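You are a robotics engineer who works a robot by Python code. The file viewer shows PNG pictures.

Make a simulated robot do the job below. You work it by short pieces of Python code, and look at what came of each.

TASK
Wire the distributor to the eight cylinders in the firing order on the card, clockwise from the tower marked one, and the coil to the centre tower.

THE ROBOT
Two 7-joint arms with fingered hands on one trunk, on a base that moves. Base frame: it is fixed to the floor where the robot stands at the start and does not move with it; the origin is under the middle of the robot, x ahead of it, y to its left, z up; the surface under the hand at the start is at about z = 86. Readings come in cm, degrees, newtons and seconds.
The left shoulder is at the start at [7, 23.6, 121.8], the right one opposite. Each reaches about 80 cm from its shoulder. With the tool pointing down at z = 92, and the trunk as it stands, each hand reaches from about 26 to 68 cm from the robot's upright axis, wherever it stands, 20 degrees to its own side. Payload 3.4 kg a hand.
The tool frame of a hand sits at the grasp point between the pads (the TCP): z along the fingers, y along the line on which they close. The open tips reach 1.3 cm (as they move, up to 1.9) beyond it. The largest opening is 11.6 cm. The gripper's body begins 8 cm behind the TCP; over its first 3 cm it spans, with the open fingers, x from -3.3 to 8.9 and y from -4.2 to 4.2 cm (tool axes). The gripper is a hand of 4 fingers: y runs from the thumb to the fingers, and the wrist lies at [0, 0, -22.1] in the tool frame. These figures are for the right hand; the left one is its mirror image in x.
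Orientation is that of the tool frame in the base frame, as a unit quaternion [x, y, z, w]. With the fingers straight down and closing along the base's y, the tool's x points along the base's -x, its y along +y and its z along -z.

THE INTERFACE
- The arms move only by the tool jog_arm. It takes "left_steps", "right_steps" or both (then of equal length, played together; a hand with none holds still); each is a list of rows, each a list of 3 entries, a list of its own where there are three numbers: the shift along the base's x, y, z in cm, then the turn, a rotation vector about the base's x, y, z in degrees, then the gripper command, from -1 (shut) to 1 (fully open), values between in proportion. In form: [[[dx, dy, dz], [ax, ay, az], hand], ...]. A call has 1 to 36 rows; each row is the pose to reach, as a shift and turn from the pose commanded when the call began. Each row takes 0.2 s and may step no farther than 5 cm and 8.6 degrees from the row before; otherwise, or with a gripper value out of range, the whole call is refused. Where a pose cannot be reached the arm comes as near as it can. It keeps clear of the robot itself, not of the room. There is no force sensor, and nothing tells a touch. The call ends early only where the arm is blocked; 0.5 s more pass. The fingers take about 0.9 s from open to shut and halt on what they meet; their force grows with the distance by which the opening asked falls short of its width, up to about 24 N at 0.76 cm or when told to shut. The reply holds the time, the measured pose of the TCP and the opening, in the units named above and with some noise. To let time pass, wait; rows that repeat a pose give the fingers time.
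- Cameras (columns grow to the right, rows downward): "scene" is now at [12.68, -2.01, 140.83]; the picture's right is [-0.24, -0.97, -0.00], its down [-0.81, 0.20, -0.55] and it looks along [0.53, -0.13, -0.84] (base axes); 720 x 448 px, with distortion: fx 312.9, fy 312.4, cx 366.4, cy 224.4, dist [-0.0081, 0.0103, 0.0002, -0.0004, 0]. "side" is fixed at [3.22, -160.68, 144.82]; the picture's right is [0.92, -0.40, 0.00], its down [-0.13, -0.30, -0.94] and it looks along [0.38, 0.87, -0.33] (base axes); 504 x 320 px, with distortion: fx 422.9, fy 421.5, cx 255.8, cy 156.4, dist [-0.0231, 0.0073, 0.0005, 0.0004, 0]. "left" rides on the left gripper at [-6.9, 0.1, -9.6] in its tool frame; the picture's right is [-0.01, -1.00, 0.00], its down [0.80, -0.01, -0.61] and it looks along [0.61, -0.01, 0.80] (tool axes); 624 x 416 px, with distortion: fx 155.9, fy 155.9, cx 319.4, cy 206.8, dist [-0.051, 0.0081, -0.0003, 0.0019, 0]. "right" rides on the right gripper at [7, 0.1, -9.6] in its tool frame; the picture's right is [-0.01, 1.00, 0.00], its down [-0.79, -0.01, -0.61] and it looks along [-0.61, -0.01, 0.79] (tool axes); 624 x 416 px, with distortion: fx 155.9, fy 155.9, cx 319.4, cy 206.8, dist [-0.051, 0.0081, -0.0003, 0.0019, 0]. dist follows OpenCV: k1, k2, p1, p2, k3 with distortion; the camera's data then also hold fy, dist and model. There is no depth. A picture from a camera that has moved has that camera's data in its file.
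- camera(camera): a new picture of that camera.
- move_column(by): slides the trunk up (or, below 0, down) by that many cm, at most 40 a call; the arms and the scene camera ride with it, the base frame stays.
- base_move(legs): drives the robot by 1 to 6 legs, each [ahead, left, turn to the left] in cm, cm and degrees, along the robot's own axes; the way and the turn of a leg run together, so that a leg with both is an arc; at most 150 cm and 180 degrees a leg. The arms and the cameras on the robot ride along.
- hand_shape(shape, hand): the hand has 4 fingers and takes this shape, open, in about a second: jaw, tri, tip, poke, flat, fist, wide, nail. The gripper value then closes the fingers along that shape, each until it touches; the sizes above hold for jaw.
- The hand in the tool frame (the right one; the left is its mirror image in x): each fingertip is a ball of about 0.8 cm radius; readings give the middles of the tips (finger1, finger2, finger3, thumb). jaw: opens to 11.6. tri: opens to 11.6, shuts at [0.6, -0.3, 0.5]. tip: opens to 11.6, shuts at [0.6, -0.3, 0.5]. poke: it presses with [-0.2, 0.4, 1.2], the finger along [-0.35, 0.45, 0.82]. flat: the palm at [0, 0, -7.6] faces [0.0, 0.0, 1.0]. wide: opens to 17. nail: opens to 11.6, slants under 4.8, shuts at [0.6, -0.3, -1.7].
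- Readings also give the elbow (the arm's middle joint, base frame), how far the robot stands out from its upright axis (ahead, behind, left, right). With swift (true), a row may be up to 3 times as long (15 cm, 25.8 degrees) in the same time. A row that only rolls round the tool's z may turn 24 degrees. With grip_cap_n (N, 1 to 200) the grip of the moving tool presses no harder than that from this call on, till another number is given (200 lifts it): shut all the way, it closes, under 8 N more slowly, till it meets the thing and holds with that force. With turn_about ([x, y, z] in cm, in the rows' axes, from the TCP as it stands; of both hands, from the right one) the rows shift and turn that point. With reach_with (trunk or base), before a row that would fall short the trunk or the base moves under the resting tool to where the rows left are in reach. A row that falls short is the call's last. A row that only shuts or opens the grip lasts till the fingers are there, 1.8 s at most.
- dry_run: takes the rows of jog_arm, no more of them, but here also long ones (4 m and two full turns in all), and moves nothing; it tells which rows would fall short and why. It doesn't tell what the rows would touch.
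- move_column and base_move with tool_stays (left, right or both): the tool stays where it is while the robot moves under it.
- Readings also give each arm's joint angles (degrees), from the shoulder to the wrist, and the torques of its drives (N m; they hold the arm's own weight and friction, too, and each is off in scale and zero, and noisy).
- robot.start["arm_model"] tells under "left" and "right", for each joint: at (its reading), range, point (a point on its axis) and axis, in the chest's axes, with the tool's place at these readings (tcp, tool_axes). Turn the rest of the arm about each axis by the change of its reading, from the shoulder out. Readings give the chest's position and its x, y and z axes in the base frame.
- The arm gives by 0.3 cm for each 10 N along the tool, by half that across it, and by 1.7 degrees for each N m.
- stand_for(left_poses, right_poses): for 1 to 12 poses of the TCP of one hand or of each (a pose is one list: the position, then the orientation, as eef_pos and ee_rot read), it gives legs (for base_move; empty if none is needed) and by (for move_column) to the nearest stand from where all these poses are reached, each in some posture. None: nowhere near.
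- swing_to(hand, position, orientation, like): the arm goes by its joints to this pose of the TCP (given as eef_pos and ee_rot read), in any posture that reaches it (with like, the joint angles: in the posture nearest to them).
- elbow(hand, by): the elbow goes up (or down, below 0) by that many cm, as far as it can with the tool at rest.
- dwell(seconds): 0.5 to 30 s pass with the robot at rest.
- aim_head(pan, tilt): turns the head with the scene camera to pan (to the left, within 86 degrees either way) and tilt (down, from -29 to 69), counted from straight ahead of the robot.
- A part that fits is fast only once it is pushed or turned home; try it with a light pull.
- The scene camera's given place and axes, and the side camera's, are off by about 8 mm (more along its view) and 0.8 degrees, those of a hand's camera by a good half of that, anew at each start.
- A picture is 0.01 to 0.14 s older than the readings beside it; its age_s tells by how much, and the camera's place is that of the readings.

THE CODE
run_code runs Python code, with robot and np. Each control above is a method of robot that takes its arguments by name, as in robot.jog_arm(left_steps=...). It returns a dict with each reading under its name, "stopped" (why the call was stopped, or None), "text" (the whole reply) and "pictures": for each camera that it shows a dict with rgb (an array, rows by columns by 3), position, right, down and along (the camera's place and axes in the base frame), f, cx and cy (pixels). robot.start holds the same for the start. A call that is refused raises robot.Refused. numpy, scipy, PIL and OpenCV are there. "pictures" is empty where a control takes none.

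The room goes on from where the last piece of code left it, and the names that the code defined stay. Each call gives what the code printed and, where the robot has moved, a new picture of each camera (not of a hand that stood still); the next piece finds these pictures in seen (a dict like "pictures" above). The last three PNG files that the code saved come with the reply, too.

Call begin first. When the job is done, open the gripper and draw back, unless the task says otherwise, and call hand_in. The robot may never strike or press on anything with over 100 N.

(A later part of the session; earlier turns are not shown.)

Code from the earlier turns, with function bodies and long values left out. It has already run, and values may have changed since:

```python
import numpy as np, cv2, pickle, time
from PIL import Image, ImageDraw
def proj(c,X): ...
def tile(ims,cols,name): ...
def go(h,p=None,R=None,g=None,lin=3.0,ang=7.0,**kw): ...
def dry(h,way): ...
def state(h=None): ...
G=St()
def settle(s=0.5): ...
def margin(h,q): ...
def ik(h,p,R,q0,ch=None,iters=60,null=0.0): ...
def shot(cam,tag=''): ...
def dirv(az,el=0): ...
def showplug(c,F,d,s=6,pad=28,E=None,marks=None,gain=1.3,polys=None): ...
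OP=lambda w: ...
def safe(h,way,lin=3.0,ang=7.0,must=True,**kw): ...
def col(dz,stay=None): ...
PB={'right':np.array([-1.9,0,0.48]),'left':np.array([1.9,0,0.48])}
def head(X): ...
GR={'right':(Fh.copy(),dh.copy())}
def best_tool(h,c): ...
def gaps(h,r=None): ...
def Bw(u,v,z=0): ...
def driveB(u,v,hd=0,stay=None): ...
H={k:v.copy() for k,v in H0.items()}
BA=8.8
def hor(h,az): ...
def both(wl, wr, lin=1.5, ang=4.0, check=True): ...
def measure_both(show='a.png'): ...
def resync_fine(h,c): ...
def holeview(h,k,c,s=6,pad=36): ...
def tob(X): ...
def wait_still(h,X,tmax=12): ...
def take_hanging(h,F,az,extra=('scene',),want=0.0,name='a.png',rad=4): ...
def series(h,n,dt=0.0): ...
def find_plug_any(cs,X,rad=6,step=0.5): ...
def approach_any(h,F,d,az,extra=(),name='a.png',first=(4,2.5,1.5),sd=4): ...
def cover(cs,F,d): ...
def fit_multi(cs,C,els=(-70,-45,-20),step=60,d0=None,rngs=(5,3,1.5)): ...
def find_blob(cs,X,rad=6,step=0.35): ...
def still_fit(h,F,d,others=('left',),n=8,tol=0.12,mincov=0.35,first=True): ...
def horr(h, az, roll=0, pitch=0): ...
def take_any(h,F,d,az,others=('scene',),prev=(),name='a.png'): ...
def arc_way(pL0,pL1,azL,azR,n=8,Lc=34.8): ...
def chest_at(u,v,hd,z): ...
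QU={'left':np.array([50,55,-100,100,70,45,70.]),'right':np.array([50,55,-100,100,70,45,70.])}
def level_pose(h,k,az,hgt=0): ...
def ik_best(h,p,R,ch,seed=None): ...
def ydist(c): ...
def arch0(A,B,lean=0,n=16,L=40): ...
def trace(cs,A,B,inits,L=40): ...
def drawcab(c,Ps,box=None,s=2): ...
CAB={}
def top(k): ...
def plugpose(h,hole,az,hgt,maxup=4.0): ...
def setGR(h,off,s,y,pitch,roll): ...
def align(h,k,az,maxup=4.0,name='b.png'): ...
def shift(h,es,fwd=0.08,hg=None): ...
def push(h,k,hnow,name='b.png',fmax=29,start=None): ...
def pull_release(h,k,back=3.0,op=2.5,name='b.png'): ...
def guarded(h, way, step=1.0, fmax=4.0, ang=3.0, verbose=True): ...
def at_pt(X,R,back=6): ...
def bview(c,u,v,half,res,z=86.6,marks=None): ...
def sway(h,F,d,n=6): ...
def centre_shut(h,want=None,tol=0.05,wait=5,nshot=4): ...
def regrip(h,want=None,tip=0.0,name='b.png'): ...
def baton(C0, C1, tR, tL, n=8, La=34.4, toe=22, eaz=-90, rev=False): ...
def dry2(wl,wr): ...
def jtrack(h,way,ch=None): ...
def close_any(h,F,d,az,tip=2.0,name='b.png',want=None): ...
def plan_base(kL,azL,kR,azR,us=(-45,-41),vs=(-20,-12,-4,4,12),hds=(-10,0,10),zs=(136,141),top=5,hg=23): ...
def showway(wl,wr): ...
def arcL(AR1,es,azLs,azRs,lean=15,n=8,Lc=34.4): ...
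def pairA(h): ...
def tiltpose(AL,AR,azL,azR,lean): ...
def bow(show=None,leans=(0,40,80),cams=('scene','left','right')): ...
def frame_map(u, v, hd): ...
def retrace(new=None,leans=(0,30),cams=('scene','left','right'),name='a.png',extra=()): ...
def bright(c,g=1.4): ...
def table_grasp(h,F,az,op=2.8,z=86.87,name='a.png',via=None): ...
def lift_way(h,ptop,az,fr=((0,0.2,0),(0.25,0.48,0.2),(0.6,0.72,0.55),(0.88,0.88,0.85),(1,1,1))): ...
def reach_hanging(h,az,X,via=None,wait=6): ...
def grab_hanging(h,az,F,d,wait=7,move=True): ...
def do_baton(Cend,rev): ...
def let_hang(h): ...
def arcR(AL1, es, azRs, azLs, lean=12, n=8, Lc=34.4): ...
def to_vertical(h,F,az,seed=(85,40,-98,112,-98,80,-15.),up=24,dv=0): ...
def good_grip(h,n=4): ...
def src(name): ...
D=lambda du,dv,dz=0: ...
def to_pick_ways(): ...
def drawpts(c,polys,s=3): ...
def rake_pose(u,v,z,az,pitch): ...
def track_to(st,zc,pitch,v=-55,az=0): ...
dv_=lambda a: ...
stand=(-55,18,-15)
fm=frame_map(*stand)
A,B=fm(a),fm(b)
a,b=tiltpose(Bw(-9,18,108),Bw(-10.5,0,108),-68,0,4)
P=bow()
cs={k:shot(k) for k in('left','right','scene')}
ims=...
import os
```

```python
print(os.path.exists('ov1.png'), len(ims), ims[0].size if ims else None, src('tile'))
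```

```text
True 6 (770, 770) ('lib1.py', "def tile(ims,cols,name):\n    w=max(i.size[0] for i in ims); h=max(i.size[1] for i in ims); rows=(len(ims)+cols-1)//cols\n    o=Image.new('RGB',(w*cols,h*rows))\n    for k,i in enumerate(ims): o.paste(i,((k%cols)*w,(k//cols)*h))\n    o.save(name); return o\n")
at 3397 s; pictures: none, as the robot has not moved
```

View /workdir/runs/start0/ov1.png

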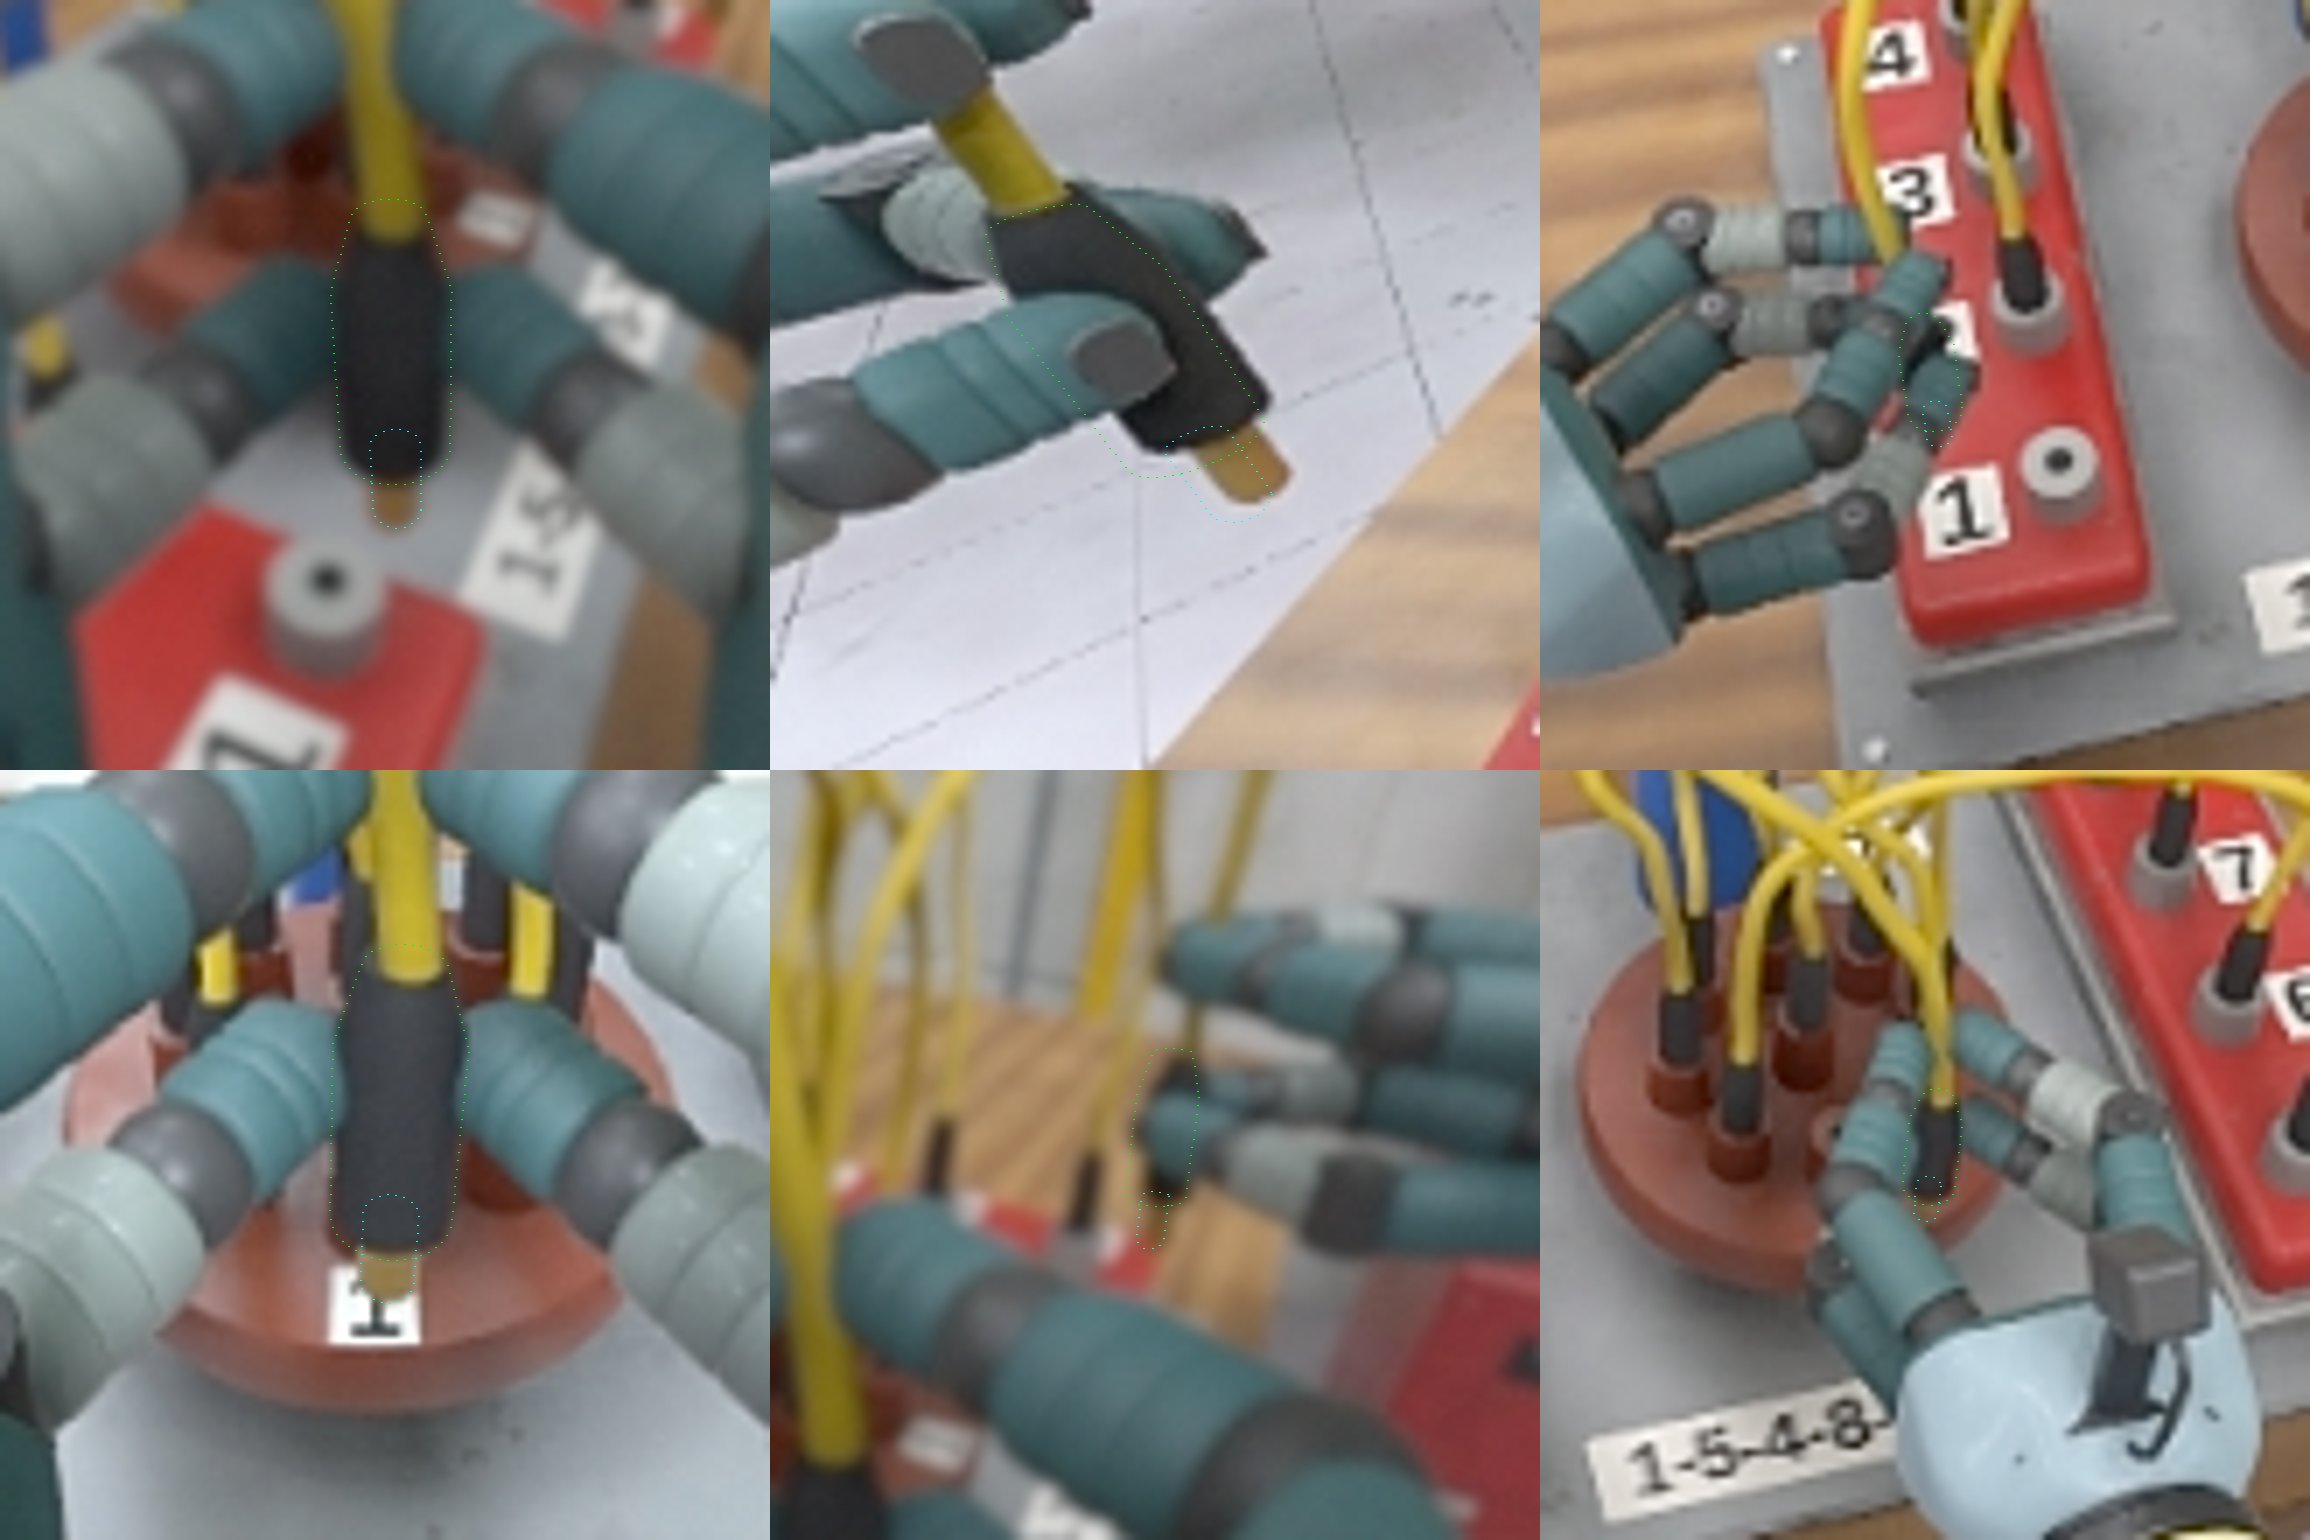

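```python
setGR('left',-0.06,2.12,-0.04,94.5,-2.2)
a=plugpose('left',H['c1']+D(-0.5,1.0),-68,4.8,1.0); b=plugpose('right',H['T1']+D(-5,0),0,4.4,0.5)
both([a],[b],lin=0.9,ang=3)
es,em,dz,c=align('left','c1',-68,1.0); print(es,em,dz); state()
holeview('left','c1',c,6,40).save('b.png')
```

```text
left off -0.06 s 2.12 y -0.04 pitch 94.5 roll -2.2 tip [ 5.35 -0.17  0.15]
  left c1 fwd/left seen [-0.18 -0.07] sd [0.02 0.02] 5 map [0.06 0.03] sd [0.04 0.04] dz -0.03
[-0.15  0.12] [ 0.06 -0.04] -0.02995450142965188
left p [ 28.15   8.51 100.94] dcmd [-0.05 -0.07 -0.02] dang [-0.14  0.   -0.13] open 0.16 jaw J [57.8, 50.6, -118.9, 92.8, 69.2, 50.8, 78.6] elb [8.08, 44.41, 124.4]
right p [ 28.48  -7.15 103.37] dcmd [-0.17 -0.16  0.02] dang [-0.02 -0.04  0.04] open 0.2 jaw J [54.5, 33.6, -117.4, 104.3, 125.2, 79.9, 30.6] elb [3.02, -35.53, 120.86]
t 3403.3 base [-18.82, 3.75, -6.1] chest [-18.63, 3.81, 135.97]
at 3403 s; pictures: scene, right, left, side, b.png
```

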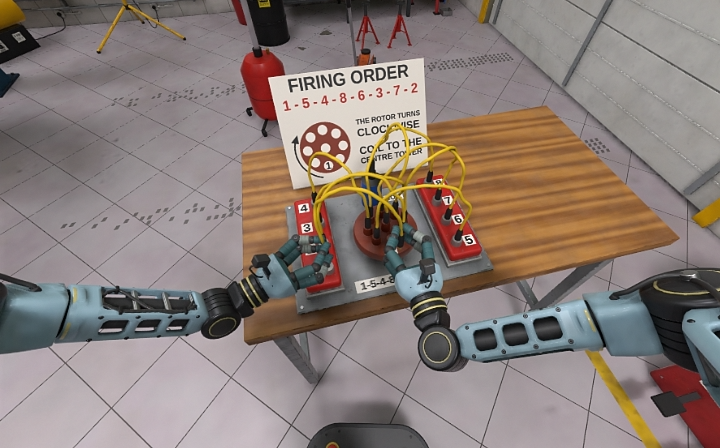

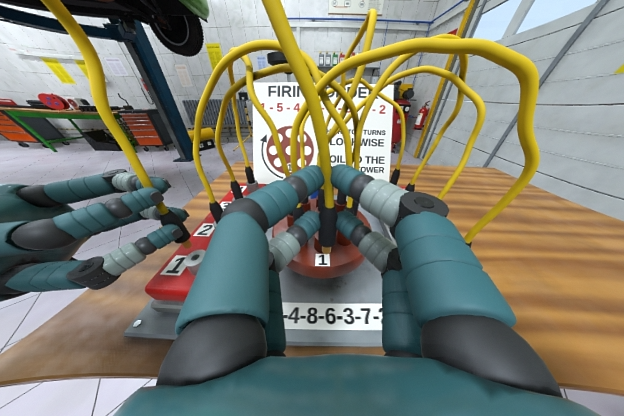

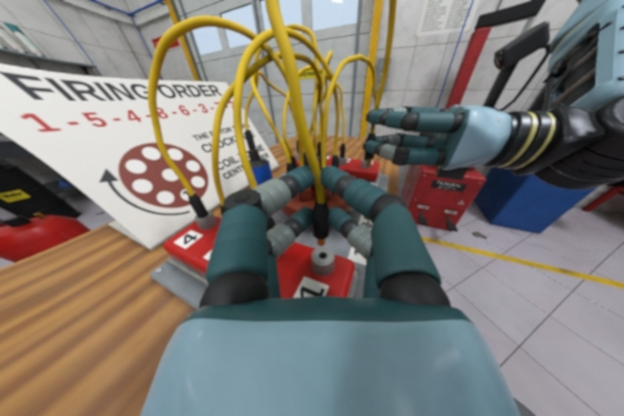

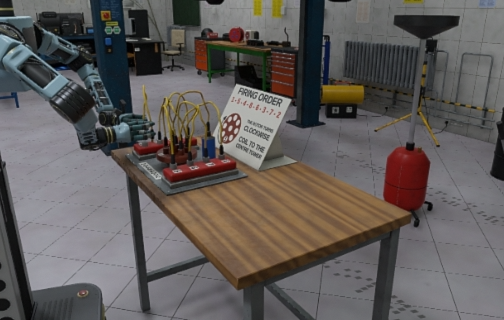

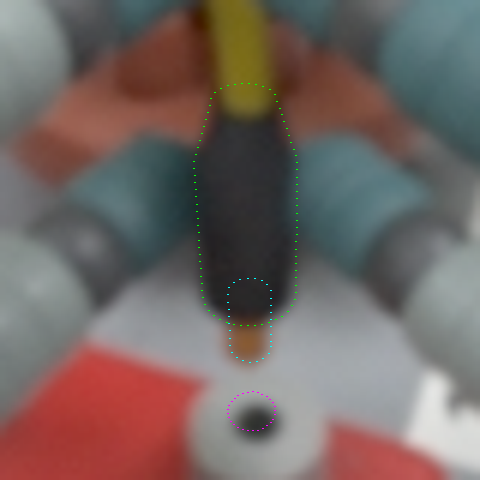

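```python
shift('left',es,0.06)
ok=push('left','c1',3.0+dz); print(ok)
if ok: print(pull_release('left','c1',op=2.1))
state()
```

```text
1.30:h1.27 F[0, 1, 0] | 1.05:h0.92 F[0, 0, 0] | 0.80:h0.78 F[0, -1, 2] | 0.50:h0.65 F[0, -1, 6] | 0.20:h0.24 F[0, -1, 7] | 0.00:h0.23 F[-1, 0, 10] | -0.15:h0.19 F[0, -1, 11] | -0.25:h0.20 F[1, -1, 13] | -0.35:h0.17 F[0, 0, 14] | -0.45:h0.11 F[0, 0, 16] | -0.55:h-0.28 F[0, -1, 12] | -0.65:h-0.29 F[0, -1, 12] | -0.75:h-0.32 F[-1, 0, 14] CLICK at 16 N
True
pull -0.45:h-0.27 F7.4 | -0.25:h-0.12 F2.1 | -0.10:h-0.09 F-2.9 | 0.03:h-0.22 F-7.4
seated plug minus socket [-0.   -0.29 -0.21] [-90. -79.]
True
left p [26.4  11.28 97.55] dcmd [-0.14  0.06 -0.12] dang [ 0.11 -0.05 -0.1 ] open 2.17 jaw J [53.9, 49.8, -121.2, 86.8, 66.3, 57.1, 80.5] elb [7.34, 44.51, 123.27]
right p [ 28.59  -7.14 103.47] dcmd [-0.06 -0.15  0.12] dang [-0.02 -0.04  0.04] open 0.2 jaw J [54.5, 33.4, -117.4, 104.1, 125.3, 79.8, 30.7] elb [2.85, -35.19, 120.77]
t 3419.4 base [-18.82, 3.75, -6.1] chest [-18.71, 3.93, 136.08]
at 3419 s; pictures: scene, left, side, b.png
```

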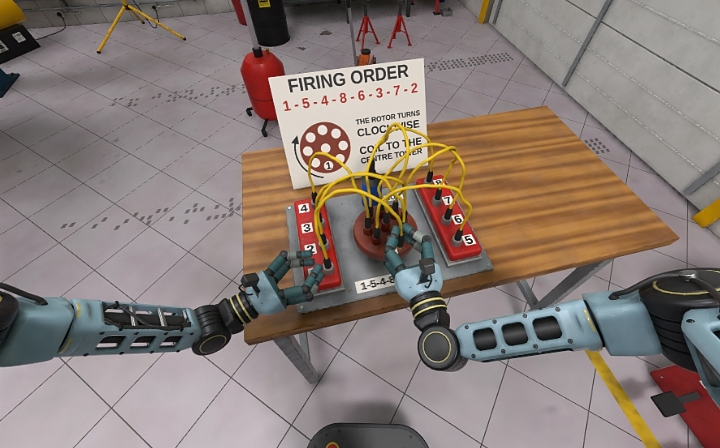

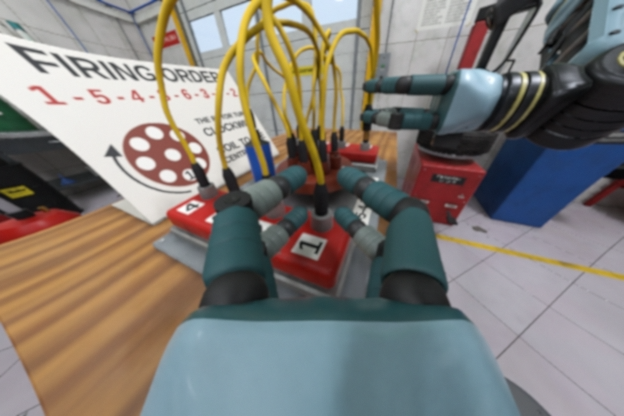

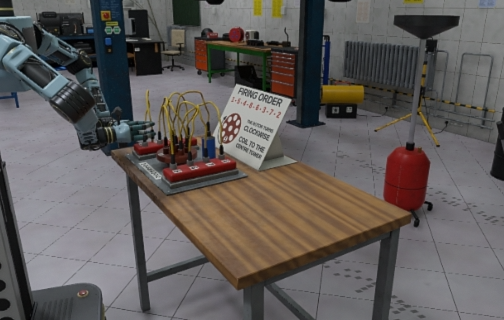

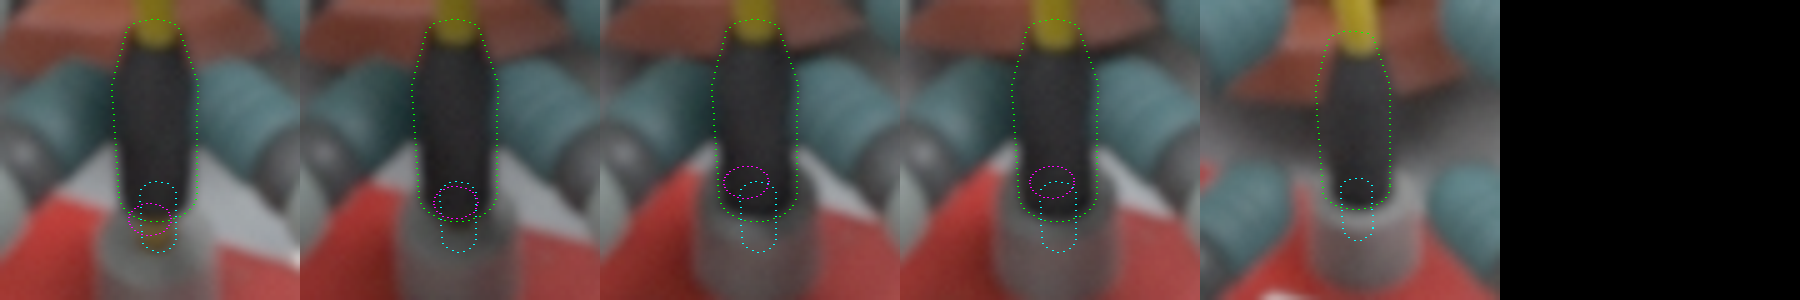

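```python
p,R=G.cmd['left']; print(guarded('left',[(p-R.apply([0,0,6])+[0,0,3],R,G.grip['left'])],step=1.0,fmax=5))
b=plugpose('right',H['T1'],0,4.4,0.5)
print(guarded('right',[(b[0],b[1],G.grip['right'])],step=0.8,fmax=4)); print(gaps('right'))
es,em,dz,c=align('right','T1',0,0.5); print(es,em,dz); state()
holeview('right','T1',c,6,40).save('b.png')
```

```text
guard ok [1.2, 1.5, 1.7, 2.3, 1.0, 0.5]
True
guard ok [1.0, 1.7, 1.4, 0.8, 1.0, 1.0]
True
(2.43, 1.93)
  right T1 fwd/left seen [-0.12  0.03] sd [0.03 0.02] 5 map [-0.05  0.04] sd [0.05 0.02] dz -0.11
[-0.12  0.02] [-0.05  0.03] -0.11287087630751733
left p [ 23.43  16.56 100.39] dcmd [-0.04  0.18 -0.17] dang [ 0.11 -0.05 -0.02] open 2.17 jaw J [56.7, 63.1, -124.0, 97.2, 59.6, 58.1, 82.0] elb [3.96, 48.59, 126.47]
right p [ 33.52  -6.32 101.77] dcmd [-0.07 -0.1  -0.18] dang [-0.02 -0.04  0.04] open 0.2 jaw J [55.6, 27.3, -115.6, 92.1, 128.1, 74.1, 35.3] elb [4.62, -32.59, 120.75]
t 3433.0 base [-18.82, 3.75, -6.1] chest [-18.69, 3.96, 135.84]
at 3433 s; pictures: scene, right, left, side, b.png
```

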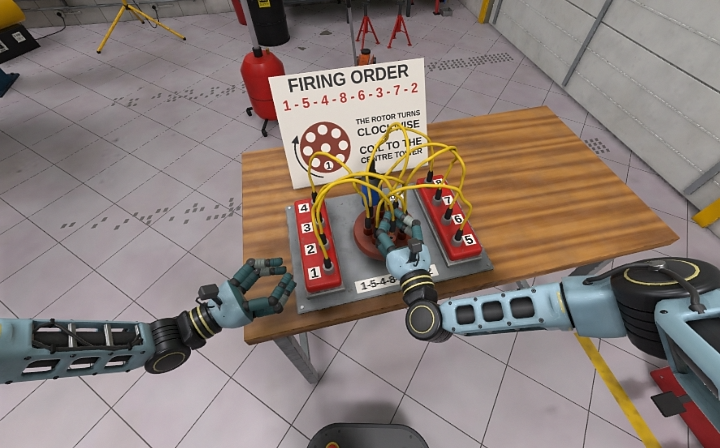

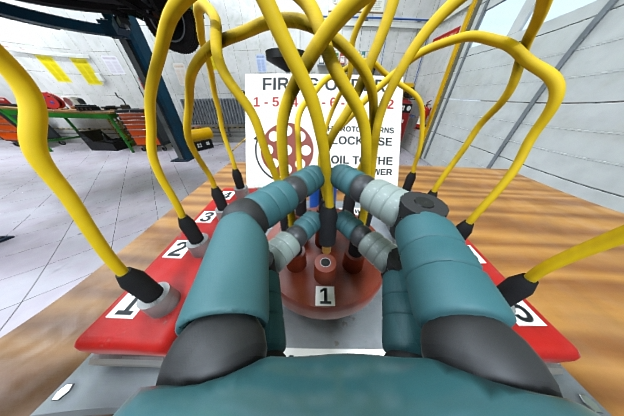

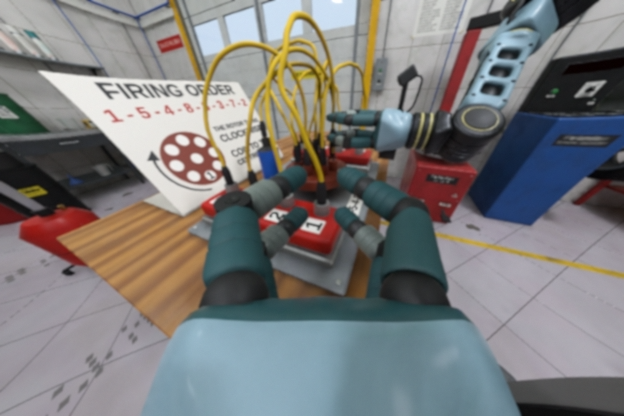

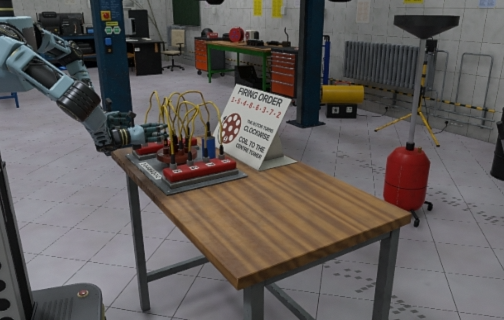

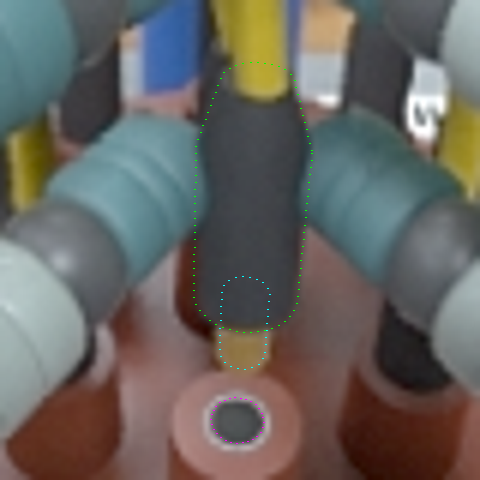

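```python
shift('right',es,0.05)
ok=push('right','T1',3.0+dz); print(ok)
if ok: print(pull_release('right','T1',op=1.95))
state()
```

```text
1.30:h1.38 F[1, 1, -1] | 1.05:h1.07 F[0, 0, 0] | 0.80:h0.94 F[1, 0, 2] | 0.50:h0.75 F[0, 0, 5] | 0.20:h0.35 F[0, 0, 6] | 0.00:h0.37 F[1, 0, 8] | -0.15:h0.35 F[1, 1, 11] | -0.25:h0.31 F[1, 0, 12] | -0.35:h0.24 F[1, 0, 14] | -0.45:h0.22 F[0, 0, 15] | -0.55:h0.28 F[0, 0, 17] | -0.65:h-0.16 F[0, 0, 13] | -0.75:h-0.18 F[0, 0, 12] | -0.85:h-0.24 F[0, 0, 15] CLICK at 17 N
True
pull -0.45:h-0.26 F6.8 | -0.25:h-0.13 F0.4 | -0.10:h-0.10 F-4.0
seated plug minus socket [-0.13  0.08  0.06] [-172.  -88.]
True
left p [ 23.35  16.55 100.52] dcmd [-0.12  0.17 -0.04] dang [ 0.07 -0.12 -0.06] open 2.17 jaw J [56.6, 62.9, -124.0, 97.0, 59.7, 58.1, 82.0] elb [3.85, 48.48, 126.74]
right p [30.47 -6.63 98.56] dcmd [-0.08  0.03 -0.08] dang [ 0.07 -0.04 -0.36] open 2.06 jaw J [50.8, 26.3, -117.8, 89.1, 124.4, 77.9, 38.0] elb [3.58, -32.01, 118.74]
t 3448.4 base [-18.82, 3.75, -6.1] chest [-18.72, 3.93, 135.87]
at 3448 s; pictures: scene, right, side, b.png
```

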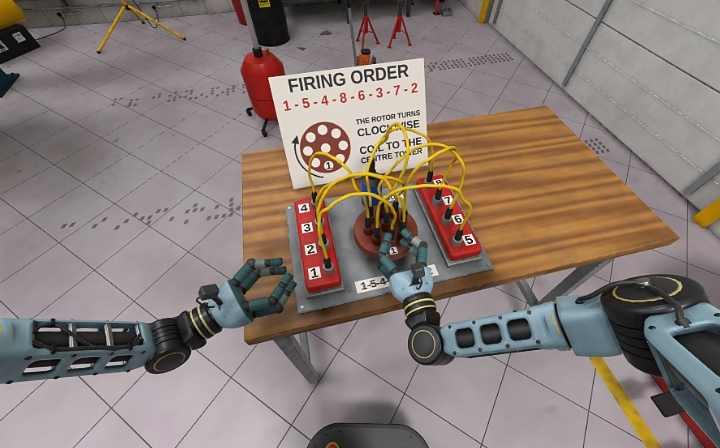

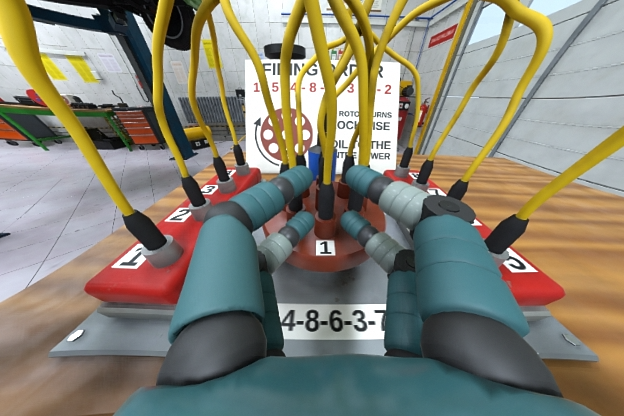

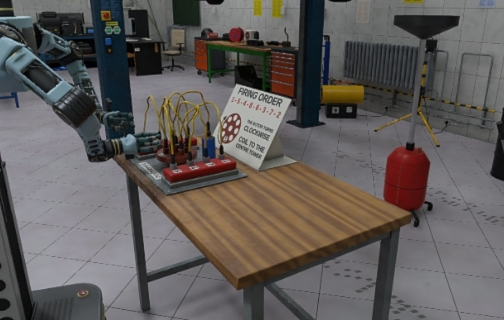

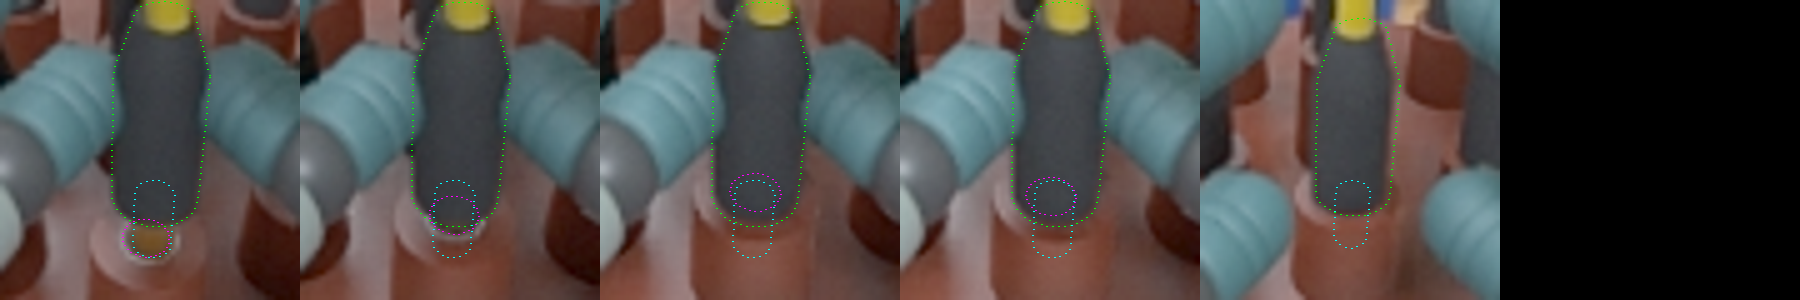

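```python
p,R=G.cmd['right']; print(guarded('right',[(p-R.apply([0,0,5])+[0,0,1.5],R,G.grip['right'])],step=1.0,fmax=4))
p,R=G.cmd['left']; go('left',p-R.apply([0,0,5])+[0,0,3],lin=1.2)
def avgshot(k,n=4):
    cs=[shot(k) for _ in range(n)]; c=dict(cs[-1]); c['rgb']=np.mean([x['rgb'].astype(float) for x in cs],0).round().astype(np.uint8); return c
def zoomk(c,k,half=3.2,size=380,gain=1.3):
    X=H[k]+[0,0,1.3]; px=np.ravel(proj(c,X)); e=np.ravel(proj(c,X+half*np.array(c['right']))); r=max(np.linalg.norm(e-px),8)
    im=Image.fromarray(np.clip(c['rgb']*gain,0,255).astype(np.uint8)).transform((size,size),Image.EXTENT,(px[0]+.5-r,px[1]+.5-r,px[0]+.5+r,px[1]+.5+r),Image.BICUBIC); d=ImageDraw.Draw(im); d.text((4,4),k,fill=(0,255,0))
    for dz_,colr in((0,(255,0,255)),(3.4,(0,255,0))):
        q=(np.ravel(proj(c,H[k]+[0,0,dz_]))-px+r)/(2*r)*size; d.line([q[0]-70,q[1],q[0]-50,q[1]],fill=colr); d.line([q[0]+50,q[1],q[0]+70,q[1]],fill=colr)
    return im
VIEWS=[]
for az_,tp in((-20,(-12.5,4.5,99.5)),(21,(-12.5,-4.7,99.5))):
    safe('right',[(Bw(*tp),hor('right',az_),OP(5))],lin=1.2,ang=3); settle(); c=avgshot('right'); VIEWS.append(c)
tile([zoomk(c,k) for c,ks in zip(VIEWS,(('T0','T1','T2','T3'),('T0','T1','T8','T7'))) for k in ks],4,'a.png'); state()
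```

```text
guard ok [0.5, 1.2, 1.2, 3.1, 0.5]
True
left p [ 20.82  20.71 103.39] dcmd [-0.09  0.04 -0.09] dang [ 0.17 -0.27 -0.02] open 2.17 jaw J [57.9, 75.4, -124.0, 104.4, 50.9, 58.0, 86.8] elb [-0.08, 51.74, 129.64]
right p [ 26.54 -12.29  99.35] dcmd [ 0.   -0.16 -0.15] dang [ 0.28 -0.09 -0.39] open 4.93 jaw J [57.5, 46.8, -125.0, 97.5, 97.1, 61.9, 58.5] elb [0.07, -40.5, 123.56]
t 3462.0 base [-18.82, 3.75, -6.1] chest [-18.78, 3.99, 135.85]
at 3462 s; pictures: scene, right, left, side, a.png
```

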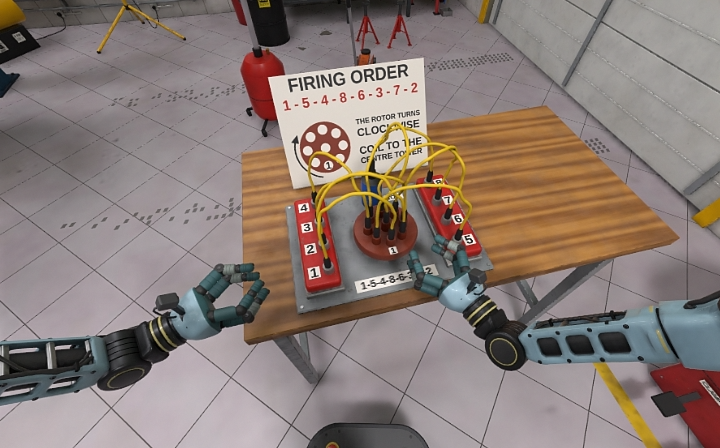

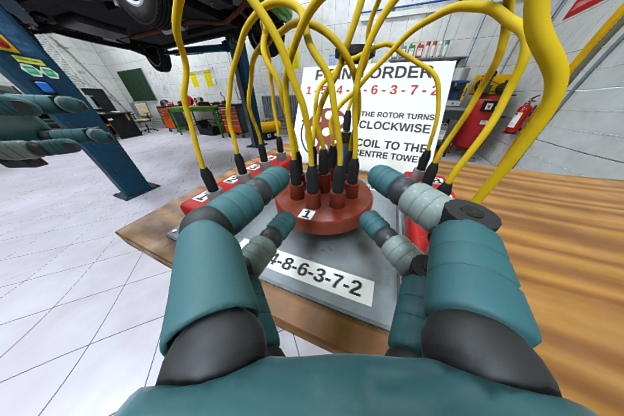

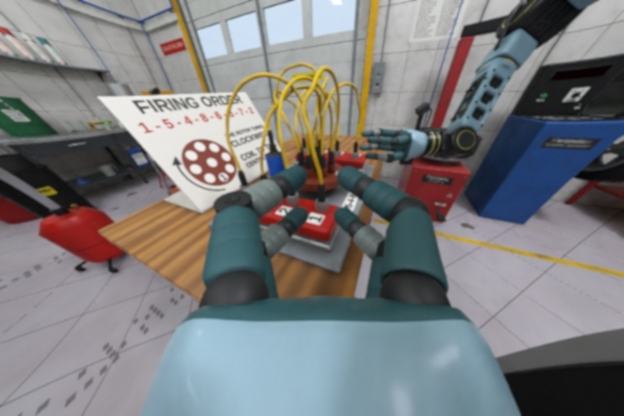

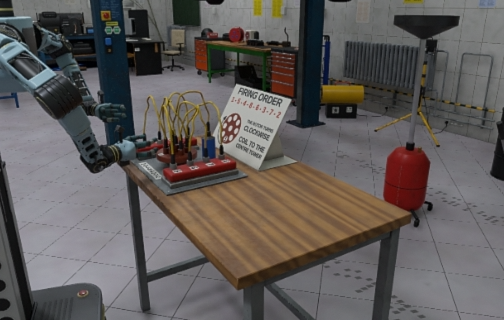

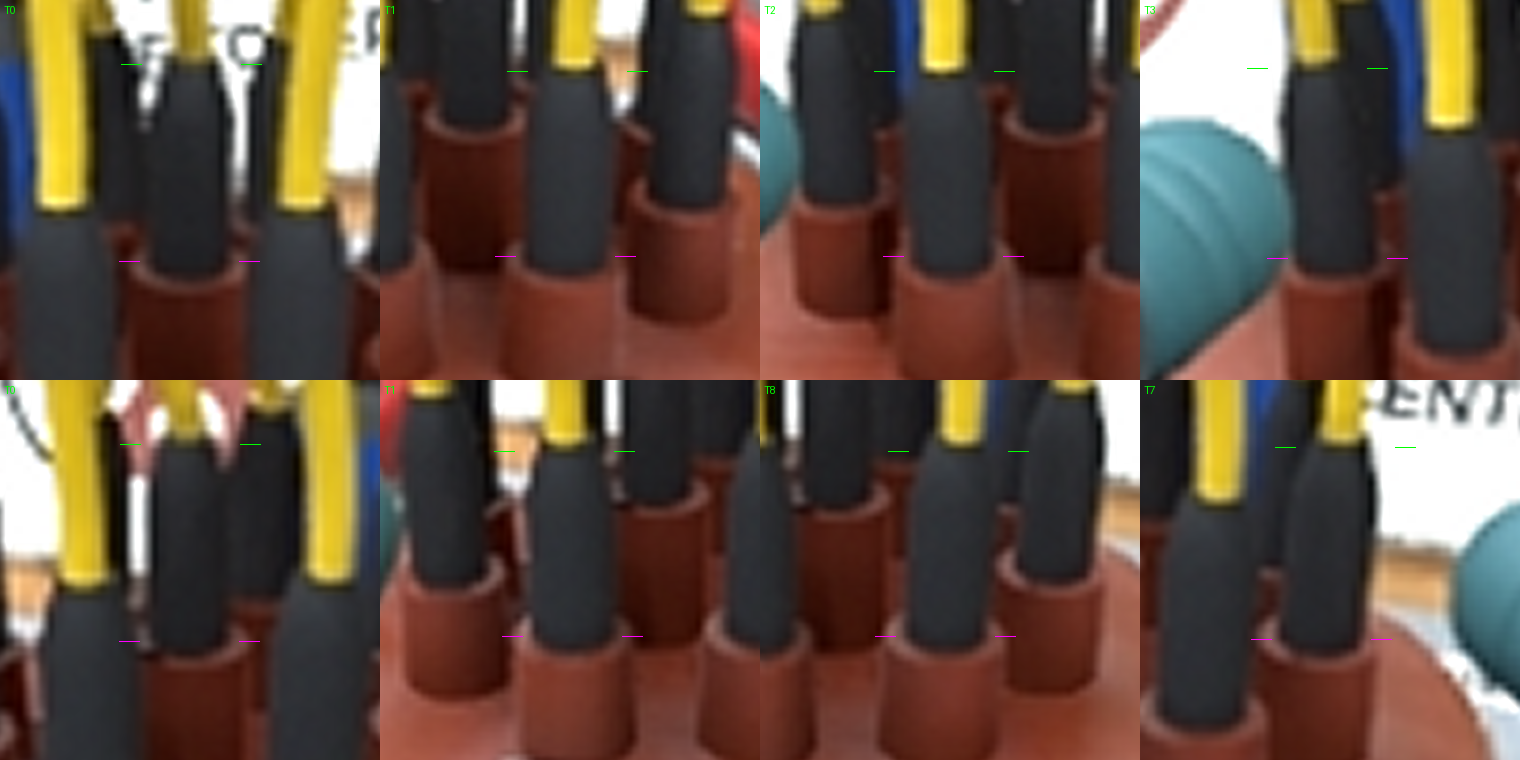

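```python
safe('right',[(Bw(-15,-2,102),hor('right',21),OP(5)),(Bw(-15,4,102),hor('right',28),OP(7))],lin=1.2,ang=3); settle(); cL=avgshot('right')
imsL=[zoomk(cL,k,size=300) for k in('c1','c2','c3','c4')]
cl=avgshot('left'); imsL+=[zoomk(cl,k,size=300) for k in('c3','c4')]
pl,Rl=G.cmd['left']; pr,Rr=G.cmd['right']
both([(pl+[0,0,8],Rl)],[(pr+[0,0,10],Rr)],lin=1.5,ang=4); col(6)
wl,wr=to_pick_ways(); both(wl,wr,lin=2.5,ang=5)
driveB(-48,-10,0); driveB(-46,-26,15); head(Bw(2,-5,98))
w=[(Bw(2,-36,122),hor('right',65),OP(6)),(Bw(8,-27,108),hor('right',80),OP(6)),(Bw(8,-25,102.5),hor('right',80),OP(6))]
print(tob(G.cmd['right'][0]),dry('right',w)[:80]); print(jtrack('right',[(x[0],x[1]) for x in w])); tile(imsL,6,'a.png'); state()
```

```text
[-13.04  28.58 117.48] [-15.   4. 118.] [ -5.94  15.25 126.  ] [-13.14 -11.8  124.  ]
every row is in reach
left 
[[  71.  104. -113.  132.   33.   37.  112.    0.]
 [  80.   69. -115.  133.  121.   38.   37.    0.]]
[[  72.   61. -116.  137.  121.   46.   29.    0.]
 [  73.   82. -114.  132.  108.   38.   48.    0.]]
resync left [ 0.65 -0.47  0.  ]
resync right [ 0.65 -0.56 -0.07]
[  5.43 -31.37 123.93] every row is in reach
right fingertips at the last pose, as now bent (base frame
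[[  72.   92. -114.  120.   43.   38.  109.    0.]
 [  63.   48. -117.   71.   43.   58.  115.    0.]
 [  53.   36. -114.   53.   43.   64.  116.    0.]]
left p [ 36.77 -10.13 125.87] dcmd [-0.18 -0.06 -0.13] dang [-0.08  0.01  0.08] open 2.16 jaw J [76.6, 70.3, -111.9, 133.2, 121.4, 37.0, 36.0] elb [-6.06, 13.3, 138.16]
right p [ 48.16 -35.55 123.84] dcmd [-0.18  0.19 -0.09] dang [-0.07 -0.04 -0.07] open 6.88 jaw J [74.6, 81.9, -115.3, 132.0, 108.5, 38.8, 47.3] elb [29.04, -79.4, 138.98]
t 3476.9 base [-3.48, -38.27, 24.0] chest [-2.94, -38.41, 141.92]
at 3477 s; pictures: scene, right, left, side, a.png
```

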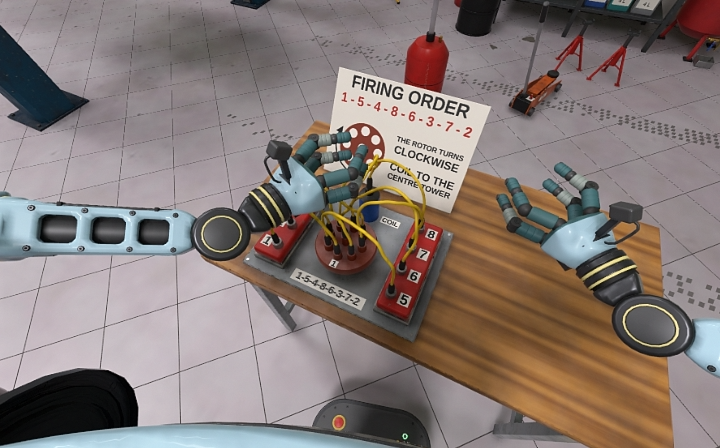

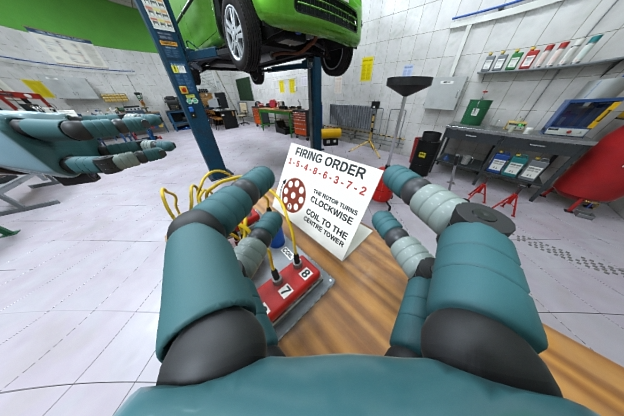

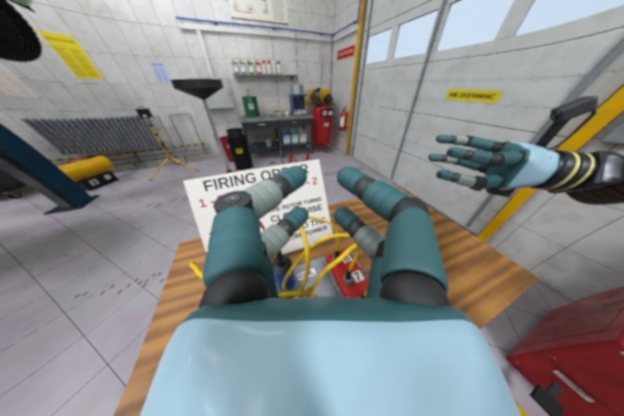

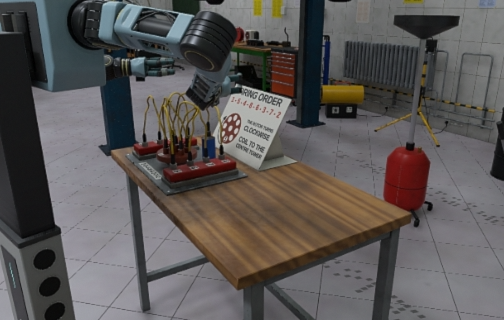

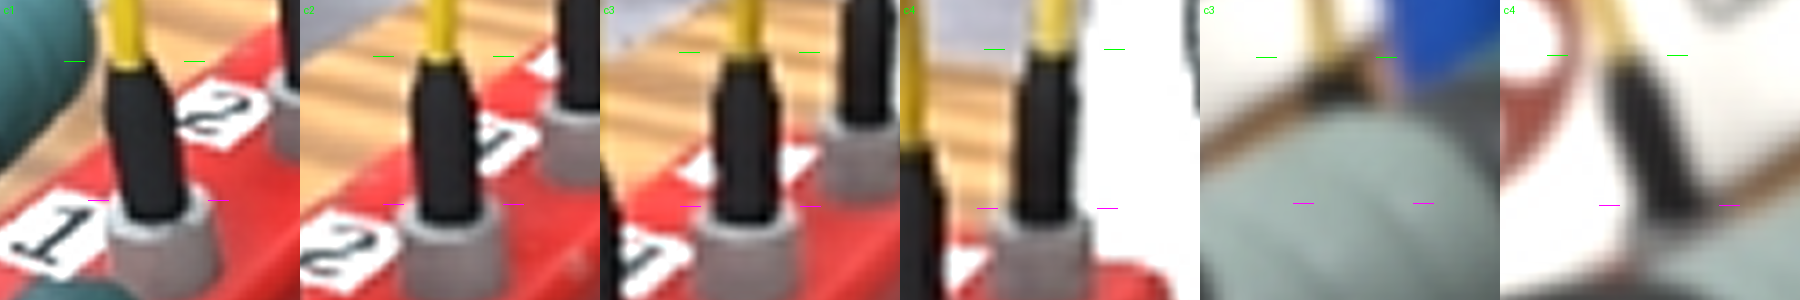

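```python
safe('right',w,lin=1.8,ang=4); settle(); c1_=avgshot('right')
safe('right',[(Bw(6,-27,102),hor('right',100),OP(6))],lin=1.2,ang=3); settle(); c2_=avgshot('right')
tile([zoomk(c1_,k,size=300) for k in('coil','c8','c7','T4','T5','T6')]+[zoomk(c2_,k,size=300) for k in('coil','c6','c5','T4','T5','T6')],6,'a.png'); state()
```

```text
left p [ 36.79 -10.17 125.97] dcmd [-0.16 -0.1  -0.03] dang [-0.25 -0.05 -0.25] open 2.16 jaw J [76.6, 70.5, -111.9, 133.4, 121.4, 37.0, 35.8] elb [-6.06, 13.3, 138.16]
right p [ 48.29 -31.08 101.83] dcmd [ 0.06  0.26 -0.17] dang [-0.05 -0.07 -1.84] open 5.95 jaw J [47.4, 15.7, -123.2, 7.4, 37.4, 94.6, 133.6] elb [31.69, -54.26, 122.55]
t 3484.5 base [-3.48, -38.26, 24.0] chest [-2.73, -38.31, 141.97]
at 3484 s; pictures: scene, right, side, a.png
```

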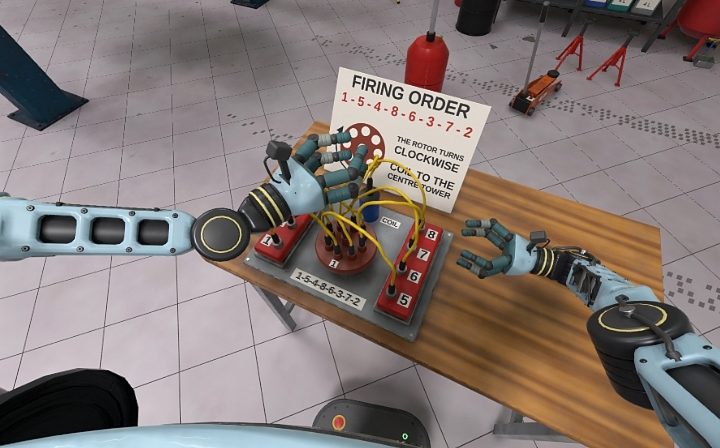

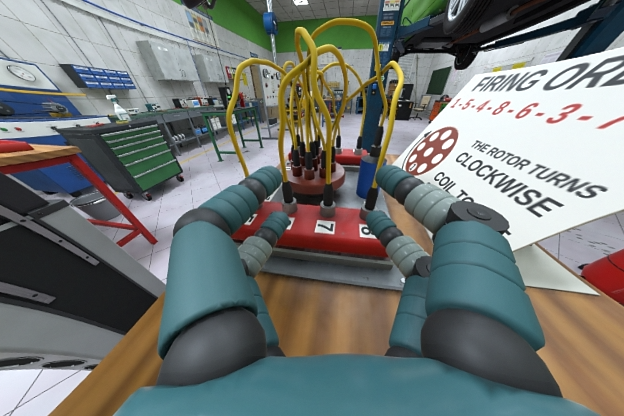

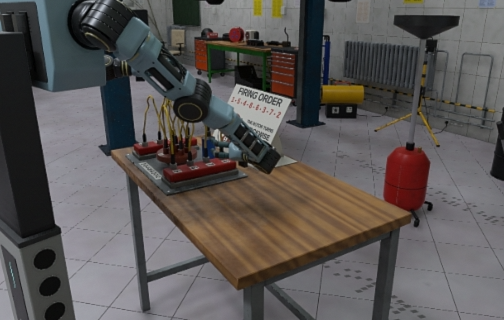

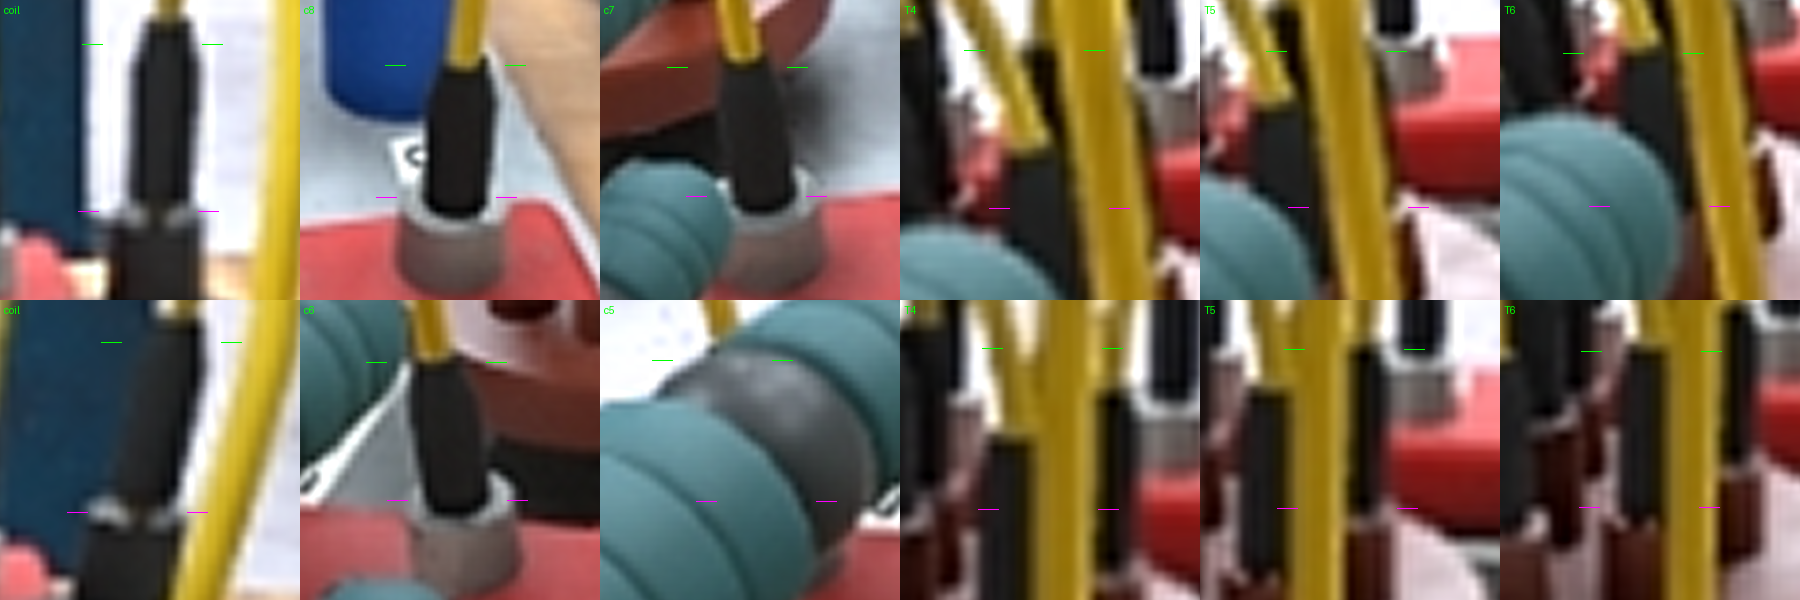

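```python
resync_fine('right',shot('right'))
safe('right',[(Bw(6,-30,106),hor('right',80),OP(3)),(Bw(2,-36,122),hor('right',65),OP(3)),(Bw(5,-36,126),hor('right',45),OP(3))],lin=1.8,ang=4)
PBl=np.array([1.9,0,0.48]); print(PB['left'])
def coilpose(back=0,up=0,az=-105,pitch=25,fw=-0.1):
    R=horr('left',az,0,pitch); X=H['coil']+[0,0,0.45+2.05+up]+fw*dirv(BA+az); return X-R.apply(PBl)-R.apply([0,0,back]),R
out=[]
for u in(-44,-40,-36):
  for v in(2,10,18,26):
    for hd in(-40,-30,-20,-10):
      for zc in(136,142):
        r=[]
        for w_ in(coilpose(),coilpose(14,8)):
            q,e=ik('left',*w_,QU['left'],chest_at(u,v,hd,zc),iters=25,null=0.4); m=margin('left',q); m[1]=min(q[1]-5,95-q[1]); r.append((e,m.min(),q))
            if e>0.3: break
        if len(r)==2 and r[1][0]<0.3: out.append((round(min(x[1] for x in r)),u,v,hd,zc,r[0][2].round(),r[1][2].round()))
out.sort(key=lambda x:-x[0])
for o in out[:8]: print(*o)
for n in CAB: print(n,' '.join('%d,%d,%d'%tuple(tob(x).round()) for x in CAB[n][1:-1])) if n in 'cdi' else None
```

```text
[1.9  0.   0.48]
18 -44 2 -20 142 [  68.   31. -122.   36.   10.   70.  144.] [  87.   53. -122.   50.   -1.   81.  154.]
17 -44 2 -30 142 [  69.   51. -121.   55.   10.   62.  140.] [  86.   74. -116.   63.   -8.   78.  155.]
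17 -40 2 -20 142 [  72.   40. -123.   58.    9.   58.  141.] [  92.   63. -123.   68.   -6.   72.  155.]
17 -36 2 -10 142 [  73.   29. -125.   58.    7.   56.  143.] [  93.   51. -125.   71.   -4.   69.  155.]
15 -44 10 -30 142 [  71.   41. -122.   52.   14.   57.  142.] [  91.   67. -123.   68.   -4.   67.  157.]
15 -40 2 -10 142 [  69.   20. -123.   37.    8.   67.  146.] [  89.   42. -124.   54.   -0.   77.  155.]
15 -40 10 -20 142 [  72.   29. -124.   52.   13.   53.  144.] [  94.   54. -126.   72.   -1.   63.  157.]
15 -36 2 -20 142 [  73.   47. -123.   72.    7.   50.  139.] [  94.   71. -124.   82.  -11.   66.  157.]
d 3,3,101 4,2,103 5,1,106 7,2,108 8,1,109 10,0,110 12,-2,111 13,-5,112 13,-7,111 13,-9,110 13,-11,109 13,-13,107 12,-14,105 12,-15,102 12,-15,100
i 0,1,102 -1,1,104 0,-1,106 0,-2,108 0,-3,111 0,-3,113 2,-4,115 4,-4,116 6,-4,116 9,-4,116 10,-3,114 11,-3,112 12,-2,109 13,-2,107 14,-1,105
c 12,15,100 12,16,103 11,15,105 11,15,108 10,14,110 9,13,111 7,12,113 5,11,114 3,9,113 1,8,112 0,7,110 -1,7,108 -1,5,106 0,5,103 0,4,101
at 3489 s; pictures: scene, right, side
```

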